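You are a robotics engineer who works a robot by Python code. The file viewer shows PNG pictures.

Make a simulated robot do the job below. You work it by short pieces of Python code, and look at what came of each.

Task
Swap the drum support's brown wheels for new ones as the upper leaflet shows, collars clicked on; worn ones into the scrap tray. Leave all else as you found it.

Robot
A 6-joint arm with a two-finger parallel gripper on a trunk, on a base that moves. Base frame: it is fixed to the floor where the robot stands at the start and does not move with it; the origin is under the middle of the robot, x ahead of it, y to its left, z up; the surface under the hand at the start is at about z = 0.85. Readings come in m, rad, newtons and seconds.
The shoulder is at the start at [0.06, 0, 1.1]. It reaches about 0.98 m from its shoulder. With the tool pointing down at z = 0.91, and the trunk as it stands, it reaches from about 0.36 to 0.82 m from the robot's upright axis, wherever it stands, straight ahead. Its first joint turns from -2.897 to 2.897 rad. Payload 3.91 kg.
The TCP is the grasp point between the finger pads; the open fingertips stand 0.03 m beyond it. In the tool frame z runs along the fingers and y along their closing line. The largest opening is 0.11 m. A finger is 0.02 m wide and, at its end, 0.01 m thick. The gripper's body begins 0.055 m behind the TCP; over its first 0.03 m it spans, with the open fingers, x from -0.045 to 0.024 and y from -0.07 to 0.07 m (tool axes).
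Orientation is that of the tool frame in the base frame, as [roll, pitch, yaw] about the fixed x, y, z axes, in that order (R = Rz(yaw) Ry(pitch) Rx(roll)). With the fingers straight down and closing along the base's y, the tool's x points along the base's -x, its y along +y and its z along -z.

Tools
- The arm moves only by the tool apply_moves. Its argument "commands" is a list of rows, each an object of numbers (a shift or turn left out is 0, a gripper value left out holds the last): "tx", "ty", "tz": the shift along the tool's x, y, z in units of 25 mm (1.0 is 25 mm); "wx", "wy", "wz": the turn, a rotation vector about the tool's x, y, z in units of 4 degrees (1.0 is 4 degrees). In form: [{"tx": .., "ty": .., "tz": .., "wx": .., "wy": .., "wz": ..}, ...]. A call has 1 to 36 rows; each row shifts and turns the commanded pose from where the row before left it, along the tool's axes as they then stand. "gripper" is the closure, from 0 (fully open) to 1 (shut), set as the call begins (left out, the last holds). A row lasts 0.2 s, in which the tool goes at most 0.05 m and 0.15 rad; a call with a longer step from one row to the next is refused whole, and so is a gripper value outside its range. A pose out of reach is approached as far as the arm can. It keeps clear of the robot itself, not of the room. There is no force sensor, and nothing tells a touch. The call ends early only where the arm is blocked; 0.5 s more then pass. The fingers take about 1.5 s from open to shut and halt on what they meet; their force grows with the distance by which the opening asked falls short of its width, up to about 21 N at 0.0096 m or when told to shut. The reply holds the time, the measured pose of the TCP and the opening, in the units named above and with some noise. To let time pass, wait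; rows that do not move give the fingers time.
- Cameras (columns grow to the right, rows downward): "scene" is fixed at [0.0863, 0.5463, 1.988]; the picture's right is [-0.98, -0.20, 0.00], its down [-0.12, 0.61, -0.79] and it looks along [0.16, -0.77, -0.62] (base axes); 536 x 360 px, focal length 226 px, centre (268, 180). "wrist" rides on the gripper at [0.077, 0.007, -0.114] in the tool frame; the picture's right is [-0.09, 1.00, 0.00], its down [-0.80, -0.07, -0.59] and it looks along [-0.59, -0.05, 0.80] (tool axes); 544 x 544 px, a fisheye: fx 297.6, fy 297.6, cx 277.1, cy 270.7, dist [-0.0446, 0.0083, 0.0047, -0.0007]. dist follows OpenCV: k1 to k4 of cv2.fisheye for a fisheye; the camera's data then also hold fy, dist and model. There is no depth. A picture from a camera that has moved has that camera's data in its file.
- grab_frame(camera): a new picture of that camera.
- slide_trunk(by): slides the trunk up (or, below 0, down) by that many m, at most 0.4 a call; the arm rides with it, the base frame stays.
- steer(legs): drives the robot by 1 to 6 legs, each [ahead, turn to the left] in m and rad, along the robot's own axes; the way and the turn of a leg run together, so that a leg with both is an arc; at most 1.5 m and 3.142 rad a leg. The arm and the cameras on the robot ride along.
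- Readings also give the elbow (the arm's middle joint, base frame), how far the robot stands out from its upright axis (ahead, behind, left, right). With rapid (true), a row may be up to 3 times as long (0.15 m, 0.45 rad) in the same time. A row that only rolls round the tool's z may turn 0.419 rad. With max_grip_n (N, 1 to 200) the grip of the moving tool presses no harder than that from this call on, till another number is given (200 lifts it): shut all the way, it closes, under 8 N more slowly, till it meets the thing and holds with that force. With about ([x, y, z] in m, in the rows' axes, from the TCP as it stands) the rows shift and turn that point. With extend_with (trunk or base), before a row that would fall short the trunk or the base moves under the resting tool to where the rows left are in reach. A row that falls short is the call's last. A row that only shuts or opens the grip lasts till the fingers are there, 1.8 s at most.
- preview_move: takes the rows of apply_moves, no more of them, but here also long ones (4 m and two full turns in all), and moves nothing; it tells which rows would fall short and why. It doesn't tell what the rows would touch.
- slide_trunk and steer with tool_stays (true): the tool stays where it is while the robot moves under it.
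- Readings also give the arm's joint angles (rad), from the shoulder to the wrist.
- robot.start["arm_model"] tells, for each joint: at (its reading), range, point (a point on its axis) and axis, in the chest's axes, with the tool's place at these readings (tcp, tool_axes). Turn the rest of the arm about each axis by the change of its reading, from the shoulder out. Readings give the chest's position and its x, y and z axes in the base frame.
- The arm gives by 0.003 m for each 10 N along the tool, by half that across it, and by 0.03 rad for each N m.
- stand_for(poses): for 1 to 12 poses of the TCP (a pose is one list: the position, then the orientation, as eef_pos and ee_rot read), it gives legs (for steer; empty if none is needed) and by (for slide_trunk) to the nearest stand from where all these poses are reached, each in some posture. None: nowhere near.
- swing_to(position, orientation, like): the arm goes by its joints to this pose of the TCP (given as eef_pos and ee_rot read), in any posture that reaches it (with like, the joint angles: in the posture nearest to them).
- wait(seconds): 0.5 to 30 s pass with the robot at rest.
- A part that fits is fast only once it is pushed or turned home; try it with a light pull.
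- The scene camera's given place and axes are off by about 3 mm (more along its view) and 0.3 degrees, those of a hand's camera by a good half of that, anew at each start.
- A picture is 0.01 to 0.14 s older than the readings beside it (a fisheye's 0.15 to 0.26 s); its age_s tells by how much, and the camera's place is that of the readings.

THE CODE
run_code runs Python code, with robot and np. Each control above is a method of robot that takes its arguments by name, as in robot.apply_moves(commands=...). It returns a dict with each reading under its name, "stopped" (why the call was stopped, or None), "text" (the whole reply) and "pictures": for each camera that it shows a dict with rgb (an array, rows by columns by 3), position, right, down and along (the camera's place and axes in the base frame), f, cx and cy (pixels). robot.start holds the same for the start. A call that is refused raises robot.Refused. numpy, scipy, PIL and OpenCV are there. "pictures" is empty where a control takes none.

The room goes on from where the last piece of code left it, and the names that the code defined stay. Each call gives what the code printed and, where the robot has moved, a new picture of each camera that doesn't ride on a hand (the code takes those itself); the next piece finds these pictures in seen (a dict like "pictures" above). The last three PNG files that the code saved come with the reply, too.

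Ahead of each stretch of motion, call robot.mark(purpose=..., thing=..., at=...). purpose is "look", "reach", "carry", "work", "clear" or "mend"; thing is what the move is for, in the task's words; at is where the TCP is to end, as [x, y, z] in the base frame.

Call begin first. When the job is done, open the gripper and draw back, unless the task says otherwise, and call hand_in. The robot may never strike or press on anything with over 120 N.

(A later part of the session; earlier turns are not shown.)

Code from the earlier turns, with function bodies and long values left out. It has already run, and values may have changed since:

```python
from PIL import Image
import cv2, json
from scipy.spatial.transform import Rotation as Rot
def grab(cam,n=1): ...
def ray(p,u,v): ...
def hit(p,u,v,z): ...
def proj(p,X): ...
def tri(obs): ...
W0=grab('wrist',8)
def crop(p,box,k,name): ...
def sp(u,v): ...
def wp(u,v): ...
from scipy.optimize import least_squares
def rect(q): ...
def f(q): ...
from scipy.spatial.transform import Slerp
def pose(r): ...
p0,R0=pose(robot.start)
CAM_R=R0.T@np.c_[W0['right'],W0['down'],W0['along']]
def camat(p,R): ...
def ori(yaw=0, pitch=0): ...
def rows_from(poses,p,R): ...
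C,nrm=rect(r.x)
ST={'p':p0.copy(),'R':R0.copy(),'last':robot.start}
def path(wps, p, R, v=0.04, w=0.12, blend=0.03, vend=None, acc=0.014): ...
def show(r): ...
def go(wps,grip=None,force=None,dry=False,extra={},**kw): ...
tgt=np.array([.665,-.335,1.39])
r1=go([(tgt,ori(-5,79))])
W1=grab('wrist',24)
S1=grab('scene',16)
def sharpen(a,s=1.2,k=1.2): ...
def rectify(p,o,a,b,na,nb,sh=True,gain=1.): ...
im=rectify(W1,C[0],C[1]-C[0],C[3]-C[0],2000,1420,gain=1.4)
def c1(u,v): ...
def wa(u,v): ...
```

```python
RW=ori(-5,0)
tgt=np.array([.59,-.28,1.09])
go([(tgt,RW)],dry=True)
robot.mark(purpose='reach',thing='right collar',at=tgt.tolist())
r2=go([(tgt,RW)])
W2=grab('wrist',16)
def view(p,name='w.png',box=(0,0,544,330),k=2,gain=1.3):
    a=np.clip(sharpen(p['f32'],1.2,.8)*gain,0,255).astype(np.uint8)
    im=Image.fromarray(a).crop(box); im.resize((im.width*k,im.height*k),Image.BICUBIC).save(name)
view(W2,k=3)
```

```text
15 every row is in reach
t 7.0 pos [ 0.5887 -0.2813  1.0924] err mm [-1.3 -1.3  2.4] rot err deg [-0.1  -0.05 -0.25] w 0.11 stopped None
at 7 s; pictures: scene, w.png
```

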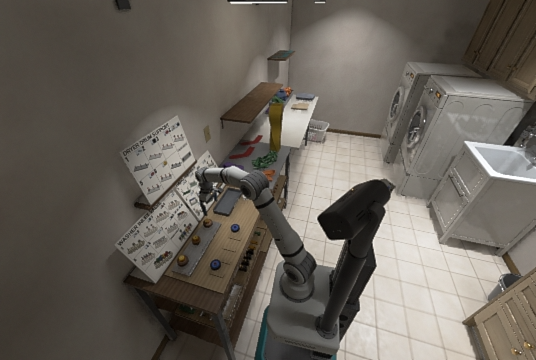

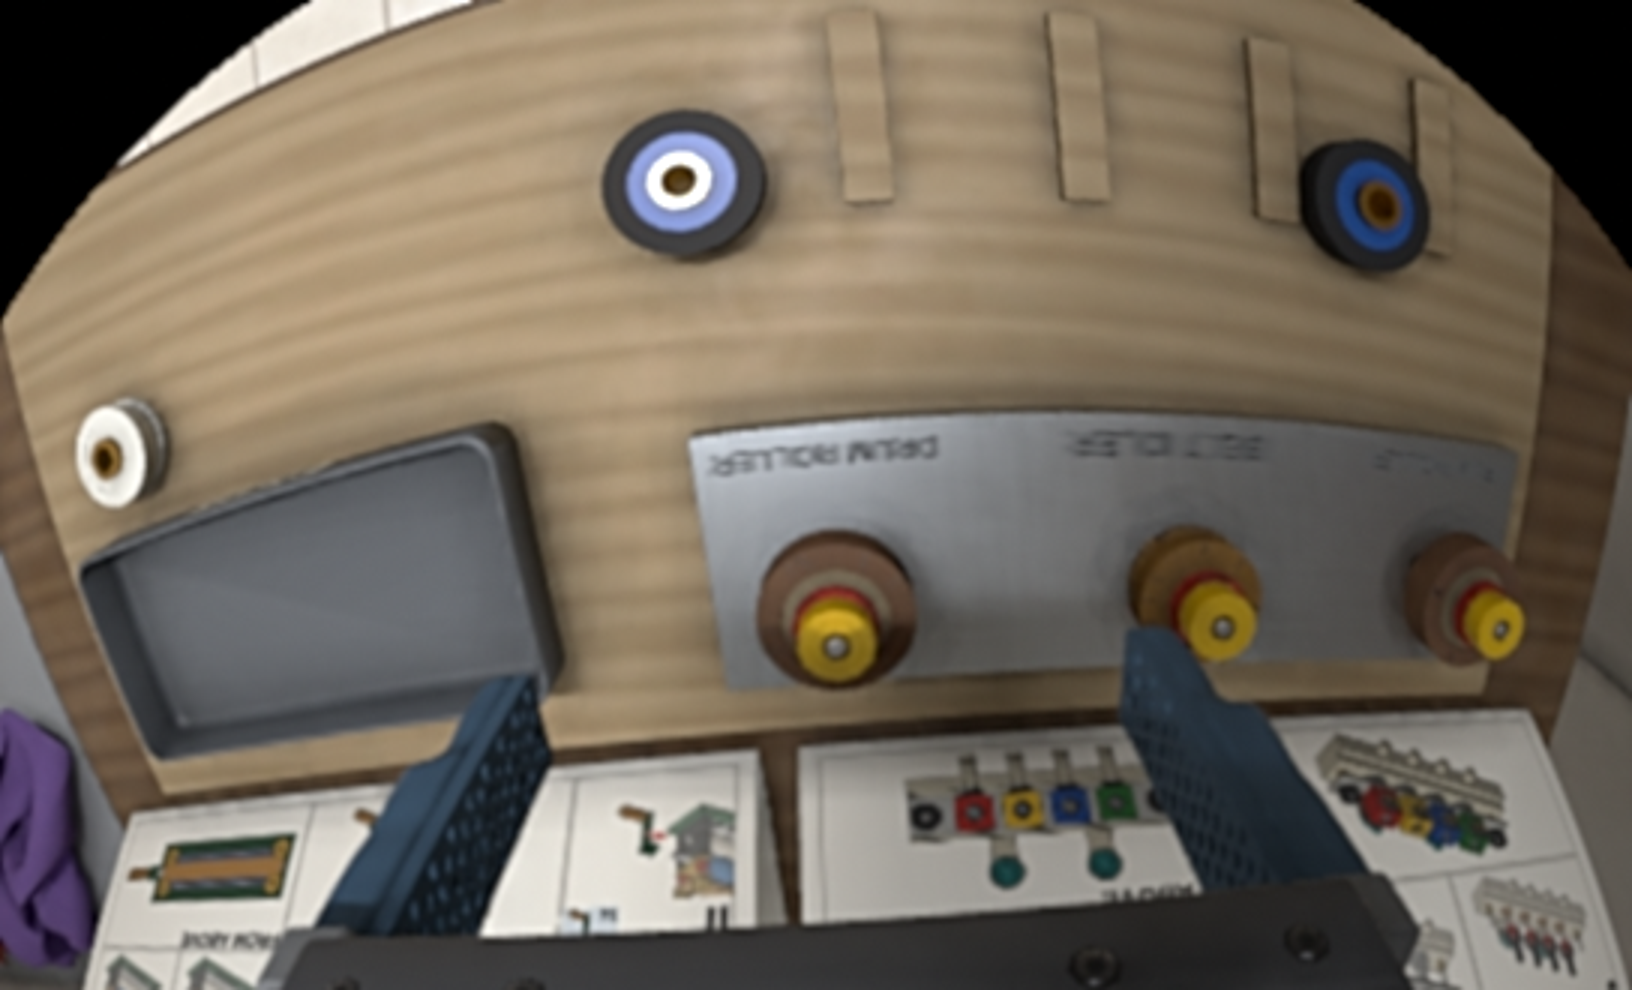

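```python
def grab(cam,n=1,verbose=False):
    ims=[];ps=[];Ms=[]
    for i in range(n):
        r=robot.grab_frame(camera=cam); p=r['pictures'][cam]; ims.append(p['rgb'].astype(np.float32)); ps.append(p['position']); Ms.append(np.c_[p['right'],p['down'],p['along']])
    p=dict(p); p['f32']=np.mean(ims,0); p['rgb']=np.clip(p['f32'],0,255).astype(np.uint8)
    p['position']=np.mean(ps,0); Rm=Rot.from_matrix(np.array(Ms)).mean(); p['right'],p['down'],p['along']=Rm.as_matrix().T
    if verbose: print(np.std(ps,0)*1000,np.degrees(np.std((Rot.from_matrix(np.array(Ms))*Rm.inv()).as_rotvec(),0)),r.keys())
    if cam=='wrist':
        p['cmd']=(ST['p'].copy(),ST['R'].copy())
    return p
W2b=grab('wrist',16,True)
print(W2['position'],W2b['position'],camat(*pose(r2))['position'],camat(ST['p'],ST['R'])['position'])
print(W2['along'],W2b['along'],camat(*pose(r2))['along'],camat(ST['p'],ST['R'])['along'])
W2=W2b
def w3(u,v): return (u/3-.5,v/3-.5)
print('white',tri([(W2,*w3(105,458)),(W0,*wa(153,424))]))
print('blueR',tri([(W2,*w3(679,180)),(W0,*wa(834,311))]))
print('tray corner far',tri([(W2,*w3(80,572)),(W0,*wa(122,542))]))
print('plate corner',tri([(W2,*w3(690,437)),(W0,*wa(852,543))]))
print('strip1',tri([(W2,*w3(846,200)),(W0,*wp(487,468))]))
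print('strip1',tri([(W2,*w3(829,12)),(W0,*wp(484,371))]))
print('strip2',tri([(W2,*w3(1050,12)),(W0,*wp(594,371))]))
print('strip3',tri([(W2,*w3(1250,38)),(W0,*wp(700,375))]))
print('strip4',tri([(W2,*w3(1414,78)),(W0,*wp(797,383))]))
print('mat',tri([(W2,*w3(1553,170)),(W0,*wp(896,352))]))
for n,a,b in [('C',(835,647),(421,396)),('B',(1222,628),(302,570)),('A',(1500,629),(166,772)),('bL',(1381,206),(503,836)),('bR',(679,180),(702,470)),('wh',(105,458),(813,160))]:
    print(n,tri([(W2,*w3(*a)),(S1,*c1(*b))]))
```

```text
[0. 0. 0.] [0. 0. 0.] dict_keys(['stopped', 'text', 'taken', 'pictures'])
[ 0.5127 -0.2669  1.2063] [ 0.5127 -0.2669  1.2063] [ 0.5124 -0.2666  1.2076] [ 0.5138 -0.2658  1.2053]
[ 0.5842 -0.1079 -0.8044] [ 0.5842 -0.1079 -0.8044] [ 0.5855 -0.1087 -0.8034] [ 0.5853 -0.1048 -0.804 ]
white (array([ 0.484 , -0.6018,  0.8881]), [array([ 0.6, -0.2]), array([-0.4,  0.2])])
blueR (array([ 0.4736, -0.3122,  0.8897]), [array([0.6, 0.1]), array([-0.4, -0.1])])
tray corner far (array([ 0.528 , -0.6385,  0.9007]), [array([ 0.1, -0. ]), array([-0.1,  0. ])])
plate corner (array([ 0.5718, -0.3315,  0.8753]), [array([0.9, 0.1]), array([-0.6, -0.1])])
strip1 (array([ 0.4921, -0.2593,  0.8728]), [array([-0.2,  0. ]), array([ 0.1, -0. ])])
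strip1 (array([ 0.4137, -0.2509,  0.8688]), [array([-0.,  0.]), array([ 0., -0.])])
strip2 (array([ 0.4212, -0.1721,  0.8686]), [array([-0.1,  0. ]), array([ 0.1, -0. ])])
strip3 (array([ 0.4286, -0.0937,  0.8693]), [array([-0.6, -0.2]), array([0.4, 0.2])])
strip4 (array([ 0.4357, -0.0163,  0.8708]), [array([-0.3, -0.1]), array([0.2, 0.1])])
mat (array([0.4466, 0.1429, 0.7772]), [array([-5.8, -4. ]), array([4.4, 4.1])])
C (array([ 0.6361, -0.2884,  0.9519]), [array([0.7, 2.4]), array([0.4, 0.1])])
B (array([ 0.6509, -0.1569,  0.9466]), [array([0.5, 2.7]), array([0.5, 0.2])])
A (array([ 0.6629, -0.0238,  0.9453]), [array([0.3, 2.3]), array([0.5, 0.2])])
bL (array([ 0.4994, -0.055 ,  0.8914]), [array([0.3, 0.7]), array([0.2, 0. ])])
bR (array([ 0.4737, -0.3121,  0.8958]), [array([-0.3, -0.3]), array([-0.1,  0. ])])
wh (array([ 0.4842, -0.5969,  0.8969]), [array([-1.3,  0.6]), array([-0.1,  0.3])])
at 7 s; pictures: none, as the robot has not moved
```

```python
AM=robot.start['arm_model']
def fk(r):
    q=np.array(r['joint angles'])-np.array(AM['at']); p=np.array(AM['tcp']); R=np.array(AM['tool_axes']).T
    for i in range(6,-1,-1):
        a=np.array(AM['axis'][i]); 
        if np.linalg.norm(a)<.5: continue
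        M=Rot.from_rotvec(a/np.linalg.norm(a)*q[i]).as_matrix(); o=np.array(AM['point'][i]); p=o+M@(p-o); R=M@R
    Cx=np.array(r['chest axes']).T
    return np.array(r['chest position'])+Cx@p,Cx@R
for r_,Wk in [(robot.start,W0),(r1,W1),(r2,W2)]:
    Mc=np.c_[Wk['right'],Wk['down'],Wk['along']]
    for nm,(p,R) in [('read',pose(r_)),('fk',fk(r_)),('cmd',Wk.get('cmd',(None,None)))]:
        if p is None: continue
        print(nm,p,R.T@(Wk['position']-p),np.degrees(Rot.from_matrix(R.T@Mc@CAM_R.T).as_rotvec()))
print(r2['text'])
print({k:v for k,v in robot.start['pictures'].items() if k!='scene'})
view(W2,'a.png',(240,165,320,245),12)
```

```text
read [ 0.3498 -0.1942  1.1587] [ 0.0772  0.0075 -0.1153] [ 0. -0. -0.]
fk [ 0.3488 -0.1948  1.1591] [ 0.0762  0.0081 -0.1149] [ 0.0482 -0.0141 -0.0854]
read [ 0.6644 -0.3371  1.389 ] [ 0.0765  0.0083 -0.116 ] [ 0.0146 -0.0219 -0.1527]
fk [ 0.6644 -0.3361  1.3884] [ 0.0758  0.0073 -0.1161] [ 0.0662  0.0219 -0.2501]
read [ 0.5887 -0.2813  1.0924] [ 0.0769  0.0072 -0.114 ] [ 0.0182  0.103  -0.0837]
fk [ 0.5893 -0.2814  1.09  ] [ 0.0778  0.0073 -0.1163] [ 0.025  -0.0111 -0.1104]
cmd [ 0.59 -0.28  1.09] [ 0.0781  0.0063 -0.1163] [0.1094 0.046  0.1643]
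time_s: 7.0
eef_pos: [0.5887, -0.2813, 1.0924]
ee_rot: [-3.14, 0.001, 3.05]
gripper_width: 0.11
joint angles: [0.489, 0.571, 0.0, 1.431, -0.002, 1.14, -0.396]
elbow: [0.2804, -0.1165, 1.4152]
joints allow a turn about the tool's z of: [3.316, -2.618]
trunk travel left (down, up): [-0.525, 0.085]
robot x, y, heading: [0.0018, -0.0036, -0.0]
stands out: [0.644, 0.26, 0.263, 0.352]
chest position: [-0.0, 0.0006, 1.099]
chest axes: [[1.0, 0.0, 0.0], [0.0, 1.0, 0.0], [0.0, 0.0, 1.0]]
{'wrist': {'position': array([ 0.2726, -0.1868,  1.274 ]), 'right': array([ 0.0882,  0.9961, -0.0005]), 'down': array([ 0.8009, -0.0706,  0.5947]), 'along': array([ 0.5923, -0.0529, -0.804 ]), 'f': 297.6, 'cx': 277.1, 'cy': 270.7, 'fy': 297.6, 'dist': array([-0.0446,  0.0083,  0.0047, -0.0007]), 'model': 'fisheye', 'age_s': 0.182, 'rgb': array([[[0, 0, 0],
        [0, 0, 0],
        [0, 0, 0],
        ...,
        [1, 1, 1],
        [0, 1, 0],
        [0, 1, 0]],

       [[0, 0, 1],
        [1, 0, 0],
        [1, 0, 0],
        ...,
        [1, 1, 1],
        [0, 0, 0],
        [0, 1, 0]],

       [[0, 0, 0],
        [0, 0, 0],
        [0, 0, 0],
        ...,
        [0, 0, 0],
        [0, 0, 0],
        [0, 1, 0]],

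       ...,

       [[0, 0, 0],
        [0, 0, 0],
        [0, 0, 0],
        ...,
        [0, 0, 0],
        [0, 1, 1],
        [0, 0, 0]],

       [[0, 0, 0],
        [0, 0, 0],
        [1, 1, 1],
        ...,
        [0, 0, 0],
        [0, 0, 1],
        [0, 0, 0]],

       [[1, 1, 0],
        [0, 0, 0],
        [2, 1, 2],
        ...,
        [2, 1, 1],
        [0, 0, 0],
        [0, 0, 0]]], shape=(544, 544, 3), dtype=uint8)}}
at 7 s; pictures: a.png
```

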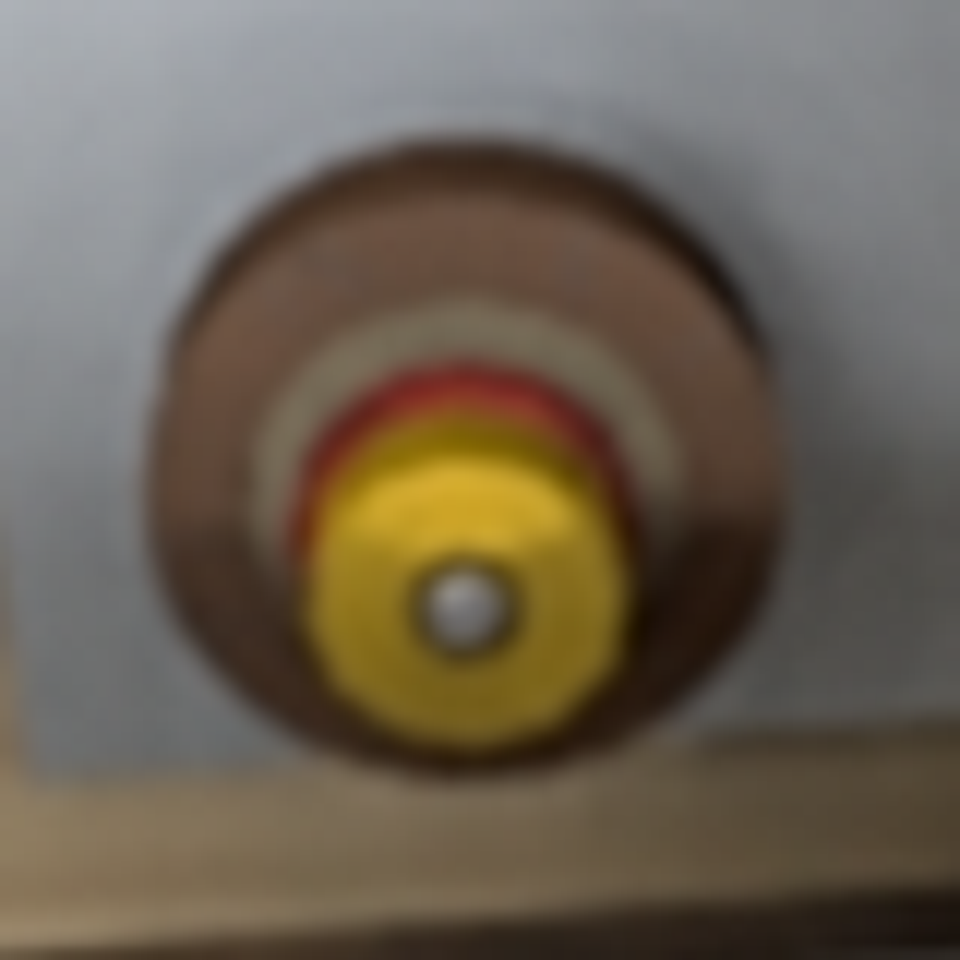

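```python
from scipy.ndimage import map_coordinates, gaussian_filter1d
def samp(p,X):
    uv=proj(p,X); return np.stack([map_coordinates(p['f32'][...,k],[uv[...,1],uv[...,0]],order=3,mode='nearest') for k in range(3)],-1)
def edges(p,c,r,win=0.002,angs=None,fn=None,sign=0,minq=0):
    # edge points of a level circle; angle 0 = +x (away from robot)
    if angs is None: angs=np.arange(0,360,6)
    a=np.radians(angs); rr=r+np.linspace(-win,win,41); D=np.c_[np.cos(a),np.sin(a),0*a]
    X=np.array(c)+rr[None,:,None]*D[:,None,:]; I=samp(p,X)
    if fn is None: G=np.linalg.norm(gaussian_filter1d(I,2,axis=1,order=1,mode='nearest'),axis=-1)
    else:
        G=gaussian_filter1d(fn(I),2,axis=1,order=1,mode='nearest'); G=G*sign if sign else np.abs(G)
    k=G.argmax(1); ok=(k>2)&(k<38)&(G.max(1)>minq)
    return X[np.arange(len(a)),k][ok]
def cfit(E,r=None):
    c0=E[:,:2].mean(0)
    if r is None:
        s=least_squares(lambda q:(np.linalg.norm(E[:,:2]-q[:2],axis=1)-q[2])*1000,[*c0,np.linalg.norm(E[:,:2]-c0,axis=1).mean()],loss='cauchy',f_scale=.25,x_scale=.001); return s.x[:2],s.x[2],np.median(np.abs(s.fun))
def circle(p,c,r,win=0.002,it=3,**kw):
    c=np.array(c,float)
    for i in range(it):
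        E=edges(p,c,r,win,**kw); c[:2],r,e=cfit(E)
    return c,r,e,E
def top(p,c,half=0.04,n=900,name='a.png',circs=[],pts=[],gain=1.4,save=True):
    c=np.array(c,float); im=rectify(p,c+[half,half,0],[0,-2*half,0],[-2*half,0,0],n,n,gain=gain); im=np.ascontiguousarray(im)
    def px(X):
        X=np.atleast_2d(X); d=X-p['position']; Y=p['position']+d*((c[2]-p['position'][2])/d[:,2])[:,None]
        return np.c_[(c[1]+half-Y[:,1]),(c[0]+half-Y[:,0])]/(2*half)*(n-1)
    a=np.radians(np.arange(0,360,5))
    for cc,r in circs:
        for q in px(np.array(cc)+r*np.c_[np.cos(a),np.sin(a),0*a]): cv2.circle(im,tuple(int(round(t)) for t in q),1,(0,255,0),-1)
    for E in pts:
        for q in px(E): cv2.circle(im,tuple(int(round(t)) for t in q),2,(255,0,255),-1)
    if save: Image.fromarray(im).save(name)
    return im
Image.fromarray(rectify(W2,[.78,.08,.875],[0,-.8,0],[-.4,0,0],1600,800,gain=1.3)).save('a.png')
Image.fromarray(rectify(W0,[.78,.08,.875],[0,-.8,0],[-.4,0,0],1600,800,gain=1.3)).save('b.png')
Image.fromarray(rectify(S1,[.78,.08,.875],[0,-.8,0],[-.4,0,0],1600,800,gain=1.5)).save('c.png')
```

```text
at 7 s; pictures: a.png, b.png, c.png
```

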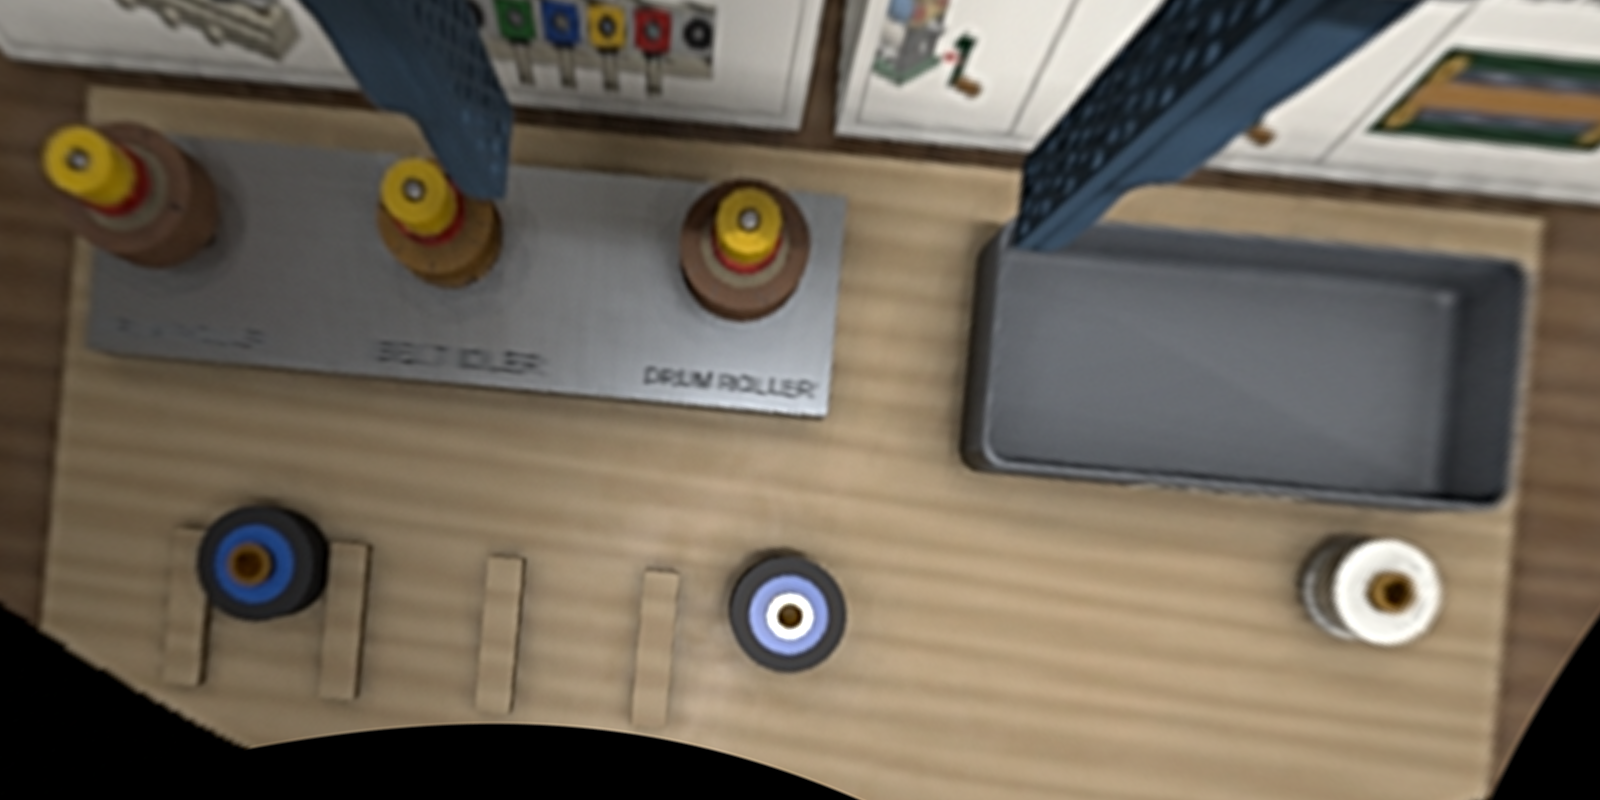

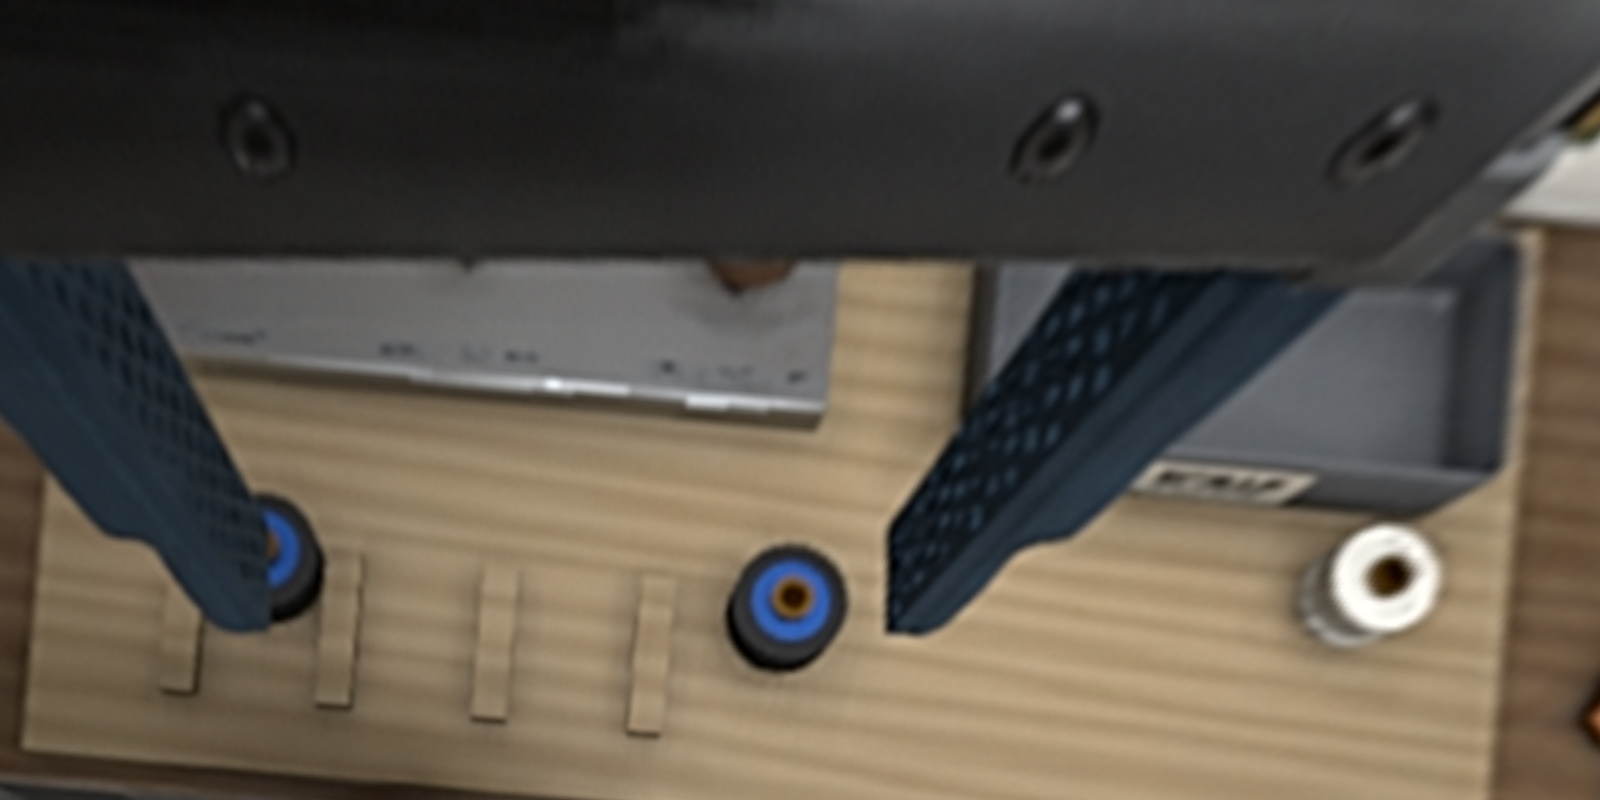

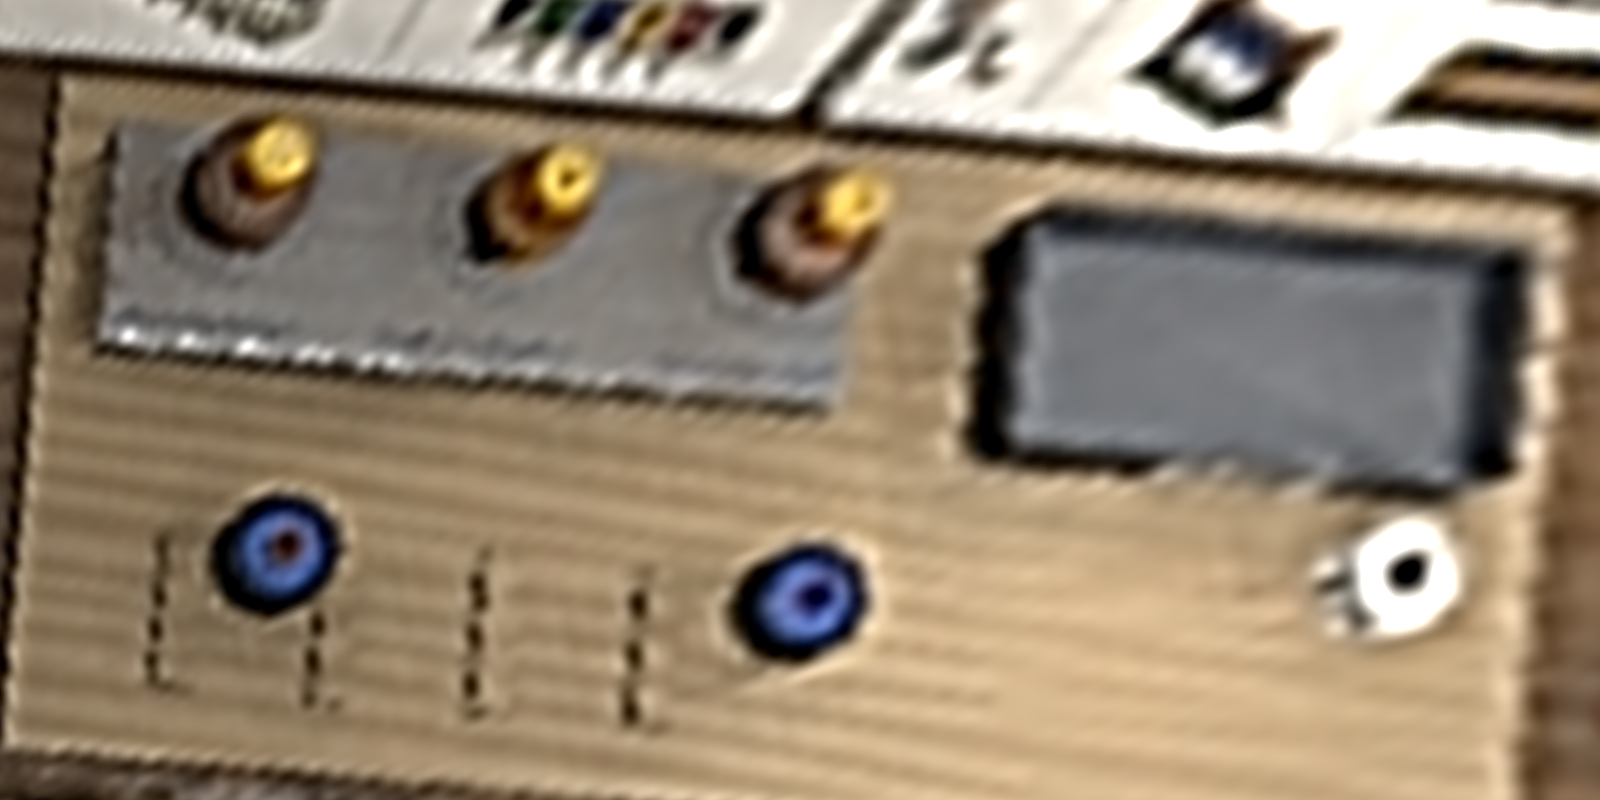

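```python
def G(w): return 1-w/0.11
LOG=[]
def look(name,n=12):
    p=grab('wrist',n); p['read']=ST['last']; p['name']=name; LOG.append(p); return p
for nm,Wk,r_ in [('W0',W0,robot.start),('W2',W2,r2)]: Wk['read']=r_; Wk['name']=nm; LOG.append(Wk)
tgt=np.array([.639,-.289,.992])
robot.mark(purpose='reach',thing='right collar',at=[.639,-.289,.96])
go([(tgt,RW)],grip=G(.05),v=.025)
W3=look('W3'); print(fk(ST['last'])[0])
view(W3,k=3)
view(W3,'a.png',(220,170,340,290),9)
```

```text
t 8.9 pos [ 0.6382 -0.2903  0.9925] err mm [-0.8 -1.3  0.5] rot err deg [-0.1  -0.05 -0.25] w 0.0498 stopped None
[ 0.6381 -0.289   0.993 ]
at 9 s; pictures: scene, w.png, a.png
```

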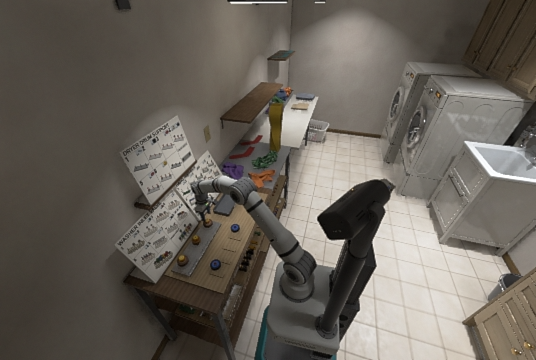

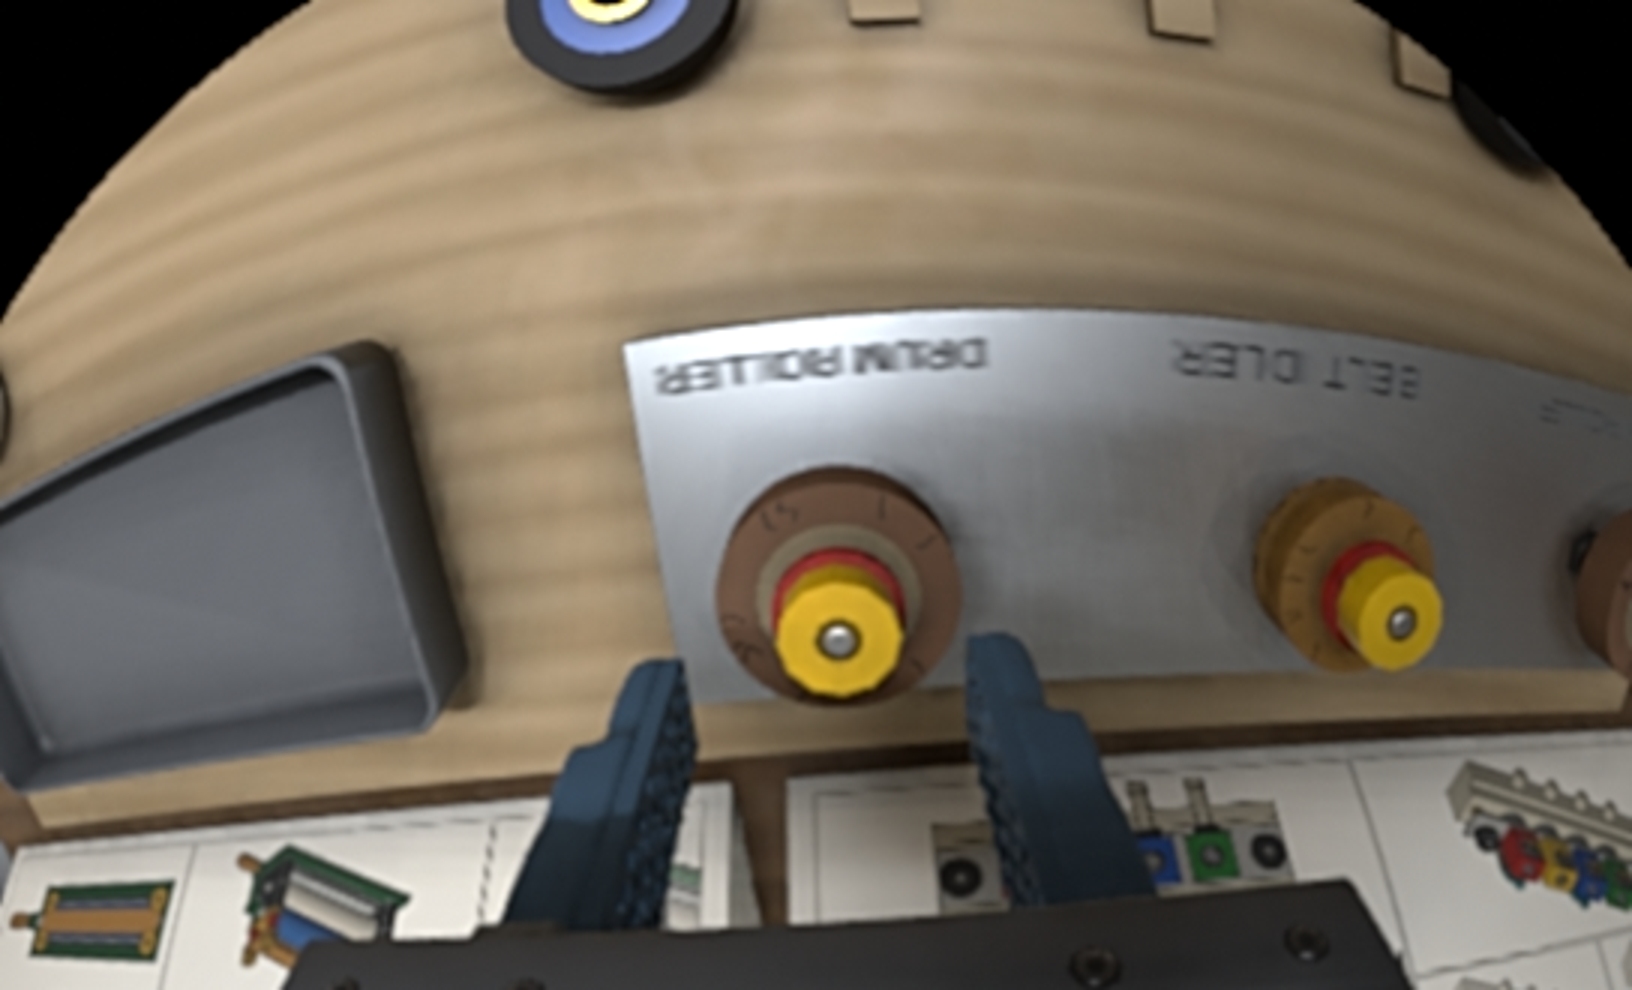

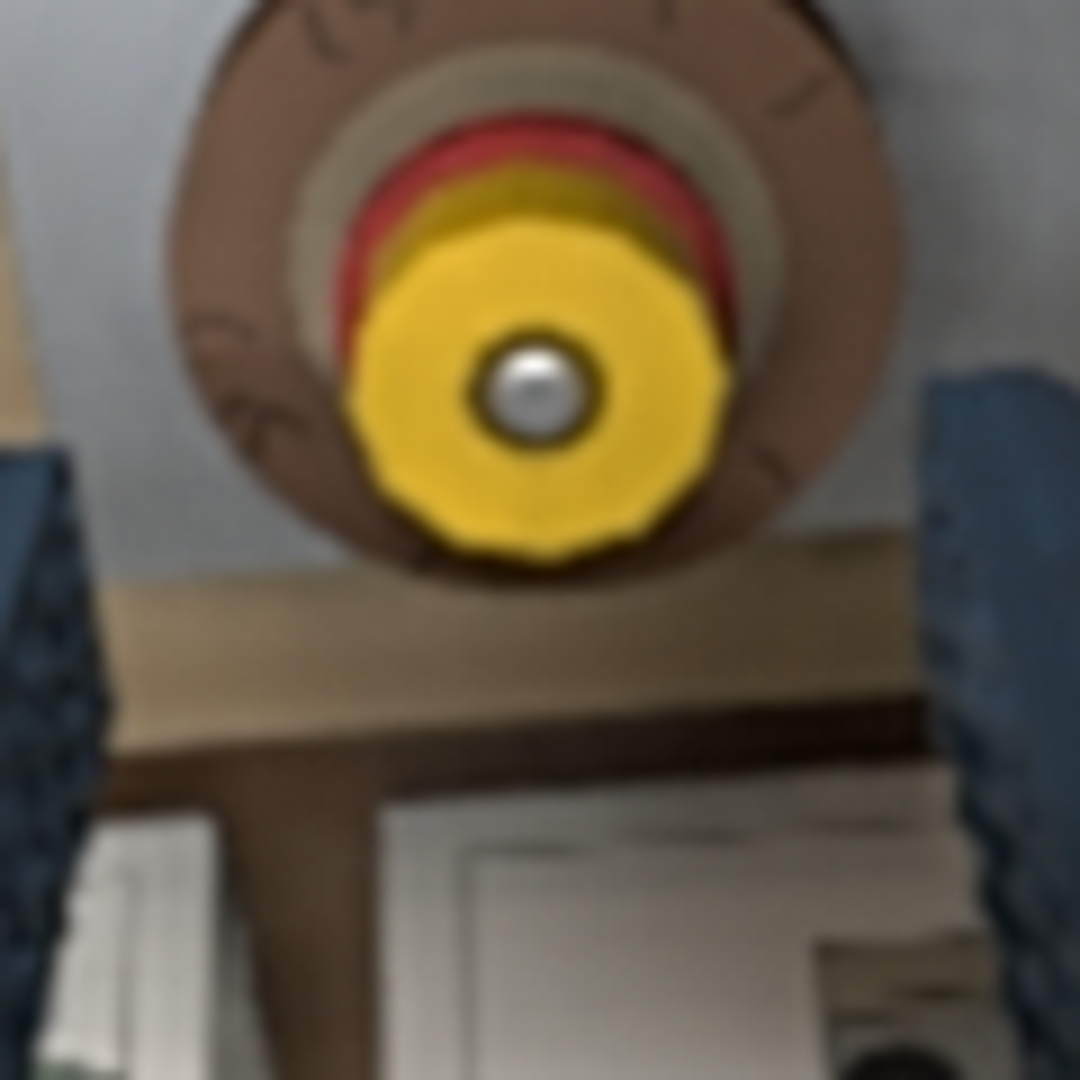

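```python
pf,Rf=fk(ST['last']); print('fk err',(pf-ST['p'])*1000,np.degrees(Rot.from_matrix(Rf@ST['R'].T).as_rotvec()))
print(W3['position'],camat(ST['p'],ST['R'])['position'],np.degrees(Rot.from_matrix(np.c_[W3['right'],W3['down'],W3['along']]@CAM_R.T@ST['R'].T).as_rotvec()))
yel=lambda I:(I[...,0]+I[...,1])/2-I[...,2]
lum=lambda I:I.mean(-1)
def cpix(p,c): return proj(p,c)
res={}
for nm,c in [('C',(.639,-.289,.941)),('B',(.652,-.1545,.941))]:
    ob=[]
    for Wk in (W2,W3):
        cc,rr,e,E=circle(Wk,c,.0046,.0018,fn=yel,sign=1); c2,r2_,e2,E2=circle(Wk,cc,.0128,.0015,fn=lambda I:I[...,1],sign=-1)
        print(nm,Wk['name'],cc,rr,e,c2,r2_,e2); ob.append((Wk,*proj(Wk,c2)))
    print(tri(ob))
print('plate corner',tri([(W2,*w3(690,437)),(W3,*w3(623,346)),(W0,*wa(852,543))]))
print('strip1',tri([(W2,*w3(846,200)),(W3,*w3(851,22)),(W0,*wp(487,468))]))
print('strip2',tri([(W2,*w3(1065,198)),(W3,*w3(1153,35)),(W0,*wp(592,462))]))
# fingertip overlay
Ct=camat(np.zeros(3),np.eye(3)); Ct['position']=np.array([.077,.0075,-.1153])
def fing(p,w,box,k,name):
    a=np.clip(sharpen(p['f32'],1.2,.8)*1.8,0,255).astype(np.uint8)
    im=np.array(Image.fromarray(a).crop(box).resize(((box[2]-box[0])*k,(box[3]-box[1])*k),Image.BICUBIC))
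    for s in (-1,1):
        for X in [[(.01,s*w/2,-.03),(.01,s*w/2,.03),(-.01,s*w/2,.03),(-.01,s*w/2,-.03)],[(.01,s*w/2,.03),(.01,s*(w/2+.01),.03),(.01,s*(w/2+.01),.01)]]:
            X=np.concatenate([np.linspace(X[i],X[i+1],20) for i in range(len(X)-1)])
            q=(proj(Ct,X)+.5-box[:2])*k
            for t in q: cv2.circle(im,(int(t[0]),int(t[1])),1,(0,255,0),-1)
    Image.fromarray(im).save(name)
fing(W3,.05,(165,195,395,320),7,'a.png')
fing(W2,.11,(100,195,470,320),5,'b.png')
top(W3,(.652,-.1545,.941),name='c.png',half=.06)
```

```text
fk err [-0.9075  0.0348  1.0488] [-0.1328 -0.0371 -0.2066]
[ 0.5636 -0.2753  1.1077] [ 0.5628 -0.2748  1.1073] [-0.1527 -0.0183 -0.206 ]
C W2 [ 0.6386 -0.2891  0.941 ] 0.004247625542297848 0.0931014970660172 [ 0.6383 -0.289   0.941 ] 0.013047189629498048 0.14124648898791464
C W3 [ 0.6417 -0.2888  0.941 ] 0.004355689702790353 0.07329381978690447 [ 0.6417 -0.2887  0.941 ] 0.012804074371394766 0.08529453233899631
(array([ 0.8584, -0.3267,  0.4774]), [array([0.3, 0.1]), array([-0.4, -0.1])])
B W2 [ 0.6508 -0.1548  0.941 ] 0.004166490538769393 0.1576581018745797 [ 0.6505 -0.1548  0.941 ] 0.012955490024416469 0.14128023637708428
B W3 [ 0.6539 -0.1555  0.941 ] 0.004403722167289208 0.07988657871011492 [ 0.6537 -0.1555  0.941 ] 0.0128680164153245 0.1493666447958718
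(array([ 0.6545, -0.1527,  0.9365]), [array([0.1, 1.4]), array([-0.1, -2. ])])
plate corner (array([ 0.5746, -0.3331,  0.8709]), [array([0.6, 1.8]), array([ 0.7, -2.2]), array([-0.7, -0.3])])
strip1 (array([ 0.4947, -0.2595,  0.8667]), [array([-0.1,  2.5]), array([-1.1, -2.6]), array([ 0.6, -0.5])])
strip2 (array([ 0.5015, -0.1773,  0.8586]), [array([-0.1,  1.8]), array([-0.5, -2. ]), array([ 0.4, -0.3])])
at 9 s; pictures: a.png, b.png, c.png
```

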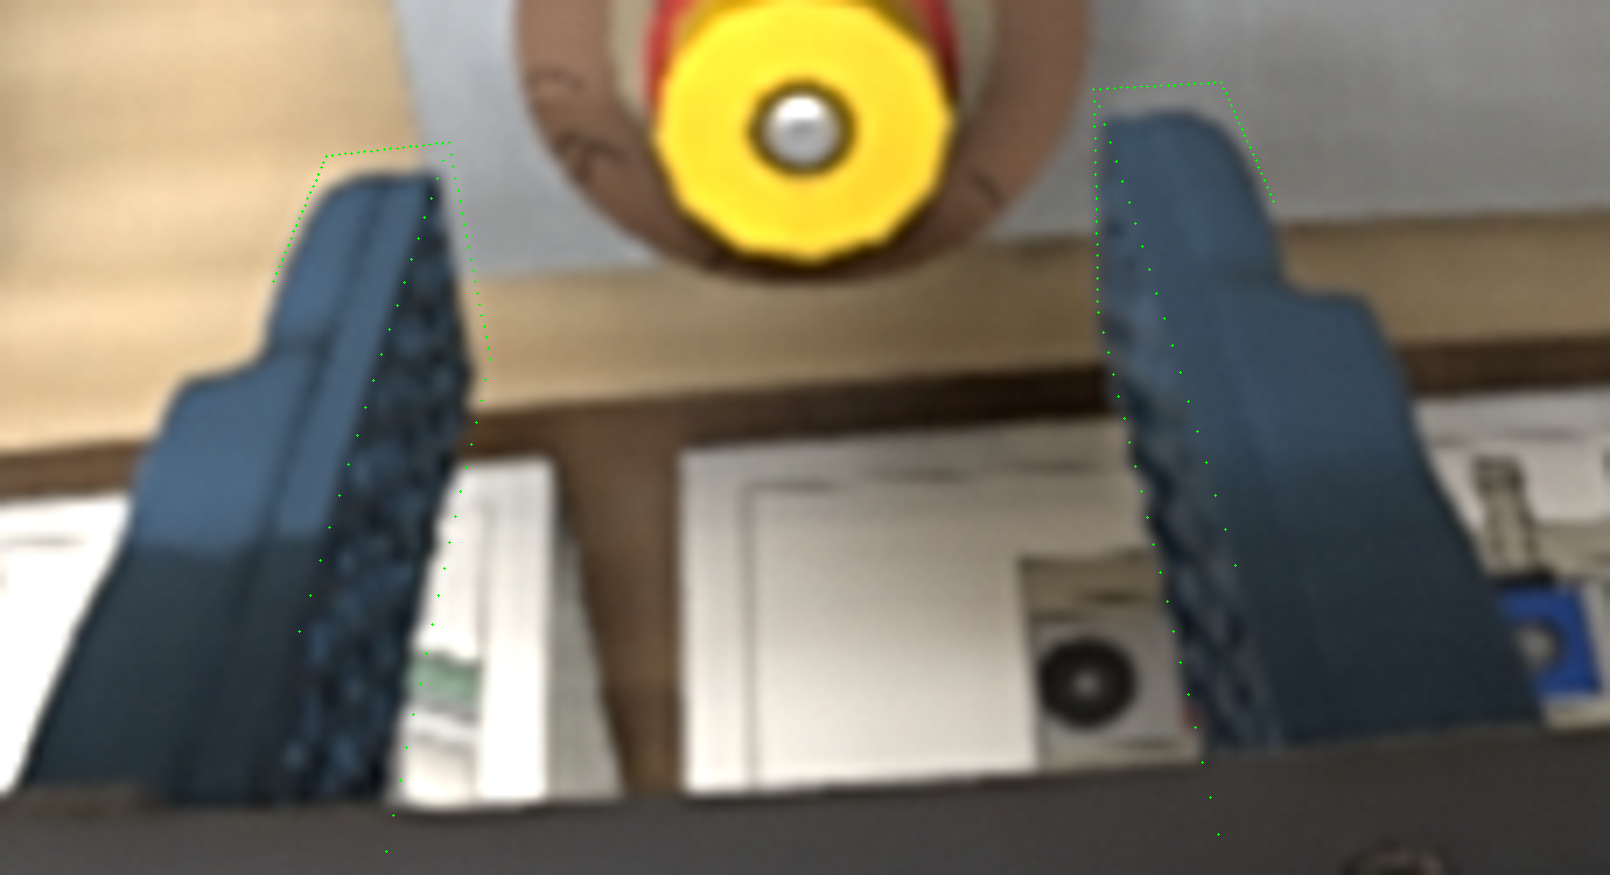

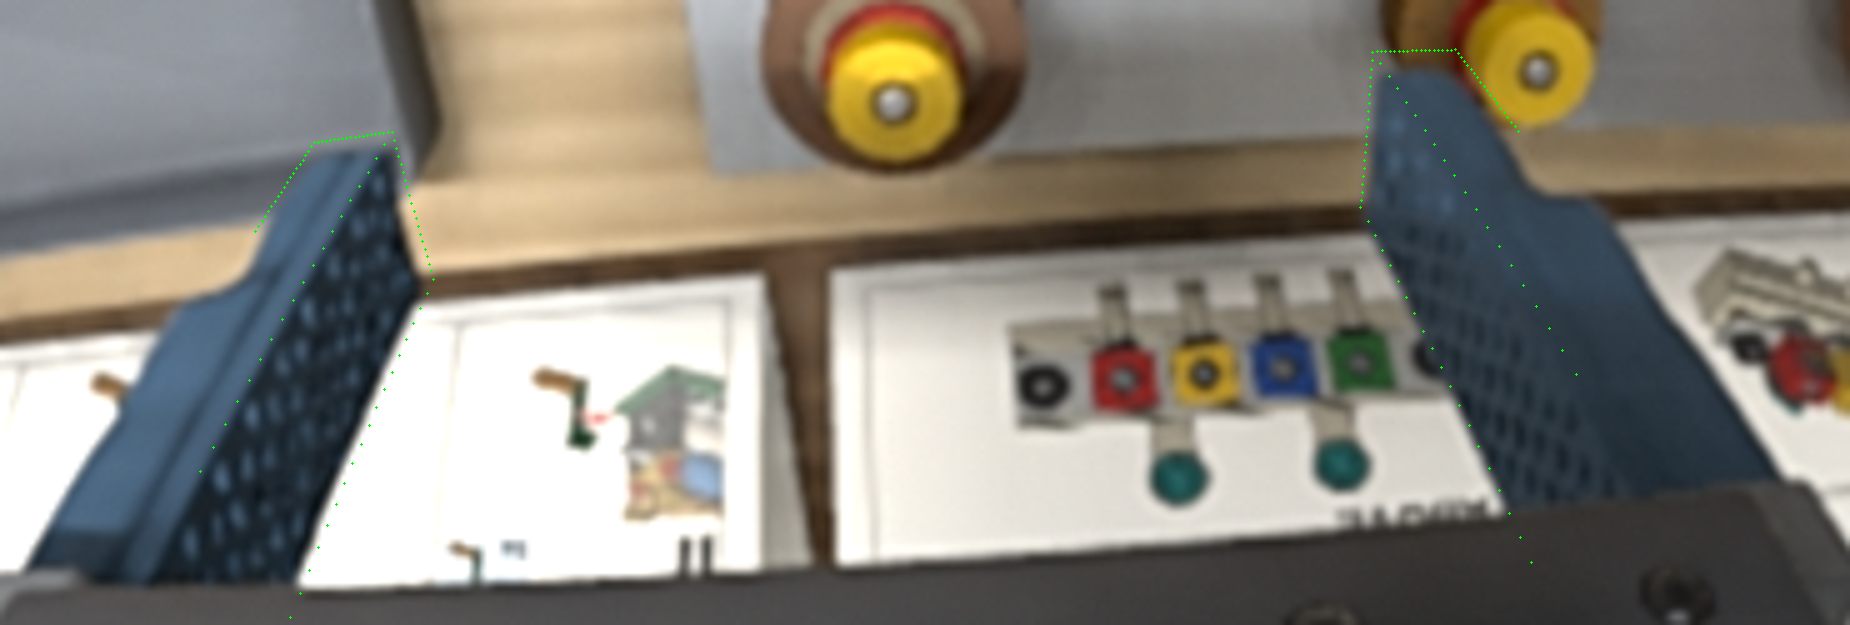

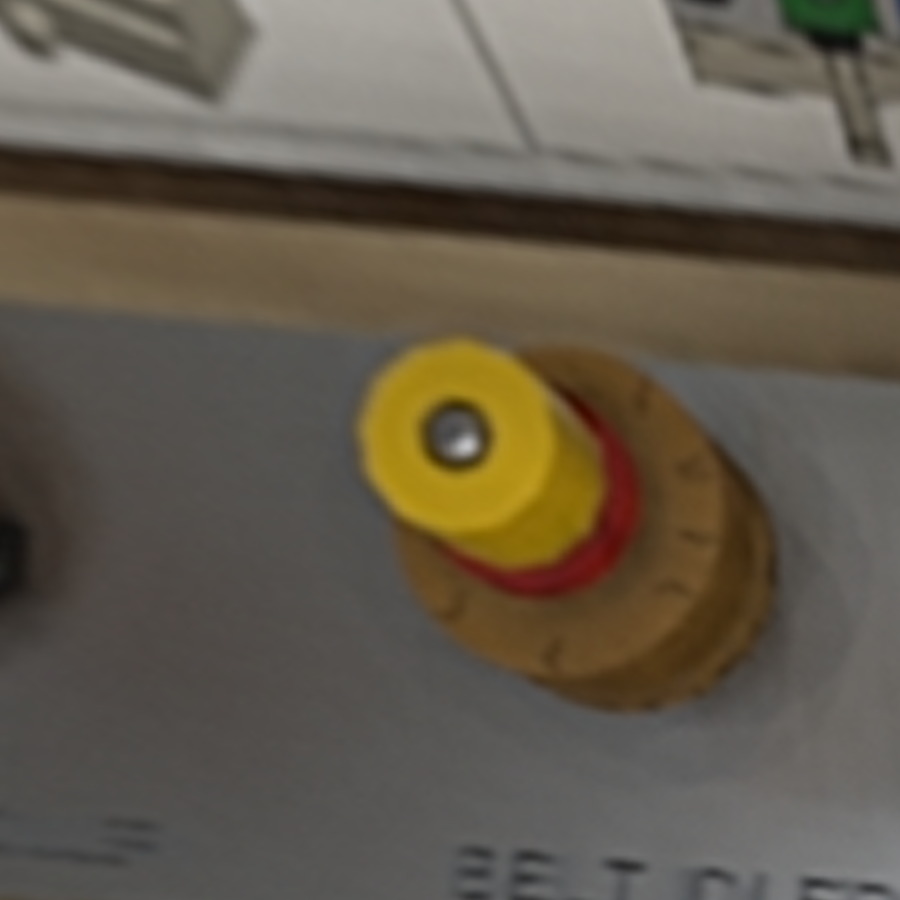

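```python
INTR={k:W0[k] for k in ['f','fy','cx','cy','dist','model']}
def mkcam(pos,M,img=None):
    c=dict(INTR); c['position']=np.array(pos,float); c['right'],c['down'],c['along']=M.T
    if img is not None: c['f32']=img
    return c
def HEm(h): return np.array([.077,.0075,-.1153])+h[:3], Rot.from_rotvec(h[3:6]).as_matrix()@CAM_R
def fpts(w,hw=.01,zt=.03,g=0):
    L=[]
    for s in (-1,1):
        y=s*(w/2+g)
        L.append(([hw*.75,y,zt],[-hw*.75,y,zt],s))
        L.append(([-hw,y,zt-.003],[-hw,y,zt-.03],s))
        L.append(([hw,y+s*.0012,zt],[hw,y+s*.005,zt],s))
    return L
def fedges(p,w,h):
    c=mkcam(*HEm(h)); out=[]
    for li,(a,b,s) in enumerate(fpts(w)):
        ts=np.linspace(0,1,10); X=np.array(a)+ts[:,None]*(np.array(b)-a); uv=proj(c,X); d=uv[-1]-uv[0]; n=np.array([-d[1],d[0]])/np.linalg.norm(d)
        inside=proj(c,np.array([0,s*(w/2+.006),.015])); 
        if (inside-uv[5])@n>0: n=-n
        for t,q in zip(ts,uv):
            o=np.linspace(-4,4,81); Q=q+o[:,None]*n
            I=np.stack([map_coordinates(p['f32'][...,k],[Q[:,1],Q[:,0]],order=3) for k in range(3)],-1)
            g=gaussian_filter1d(I[:,0],4,order=1,mode='nearest'); k=g.argmax()
            if 3<k<77 and g[k]>.5: out.append((li,t,Q[k],n,w))
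    return out
def fres(h,FE):
    c=mkcam(*HEm(h)); r=[]
    cache={}
    for li,t,q,n,w in FE:
        if w not in cache: cache[w]=fpts(w,.01+h[6],.03+h[7],h[8])
        a,b,s=cache[w][li]; r.append((proj(c,np.array(a)+t*(np.array(b)-a))-q)@n+h[9])
    return np.array(r)
HS=np.array([.002,.002,.002,.003,.003,.003,.0005,.0005,.0005,.3])
h=np.zeros(10); h[0]=.002
for it in range(3):
    FE=fedges(W3,.05,h)+fedges(W2,.11,h)+fedges(W0,.11,h)+fedges(W1,.11,h)
    s=least_squares(lambda h:np.r_[fres(h,FE)/.5,h/HS],h,x_scale=HS,loss='soft_l1'); h=s.x
    print(len(FE),h*1000,np.median(np.abs(fres(h,FE))))
print(np.sqrt(np.diag(np.linalg.inv(s.jac.T@s.jac)))*1000)
rr=fres(h,FE)
for w in (.05,.11):
    print(w,[np.round(np.median([x for x,f in zip(rr,FE) if f[0]==li and f[4]==w] or [9]),2) for li in range(6)])
```

```text
223 [   1.3425   -0.2226    1.143    -1.9254    0.2094   -5.5885   -0.4498   -0.0625    0.6047 -101.8626] 0.1731446199564891
223 [  1.2279  -0.2773   1.2092  -1.6918   0.349   -6.6052  -0.4729  -0.0652   0.5823 -97.6391] 0.19425150221406506
223 [  1.2196  -0.2564   1.2284  -1.549    0.3862  -6.5706  -0.4731  -0.066    0.5836 -84.8637] 0.18997441494952944
[  0.4192   0.4058   0.6445   2.0888   2.8328   1.291    0.1242   0.497    0.1795 301.8924]
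0.05 [np.float64(0.13), np.float64(-0.02), np.float64(0.03), np.float64(-0.34), np.float64(0.2), np.float64(-0.04)]
0.11 [np.float64(0.06), np.float64(-0.02), np.float64(0.01), np.float64(0.19), np.float64(0.18), np.float64(0.18)]
at 9 s; pictures: none, as the robot has not moved
```

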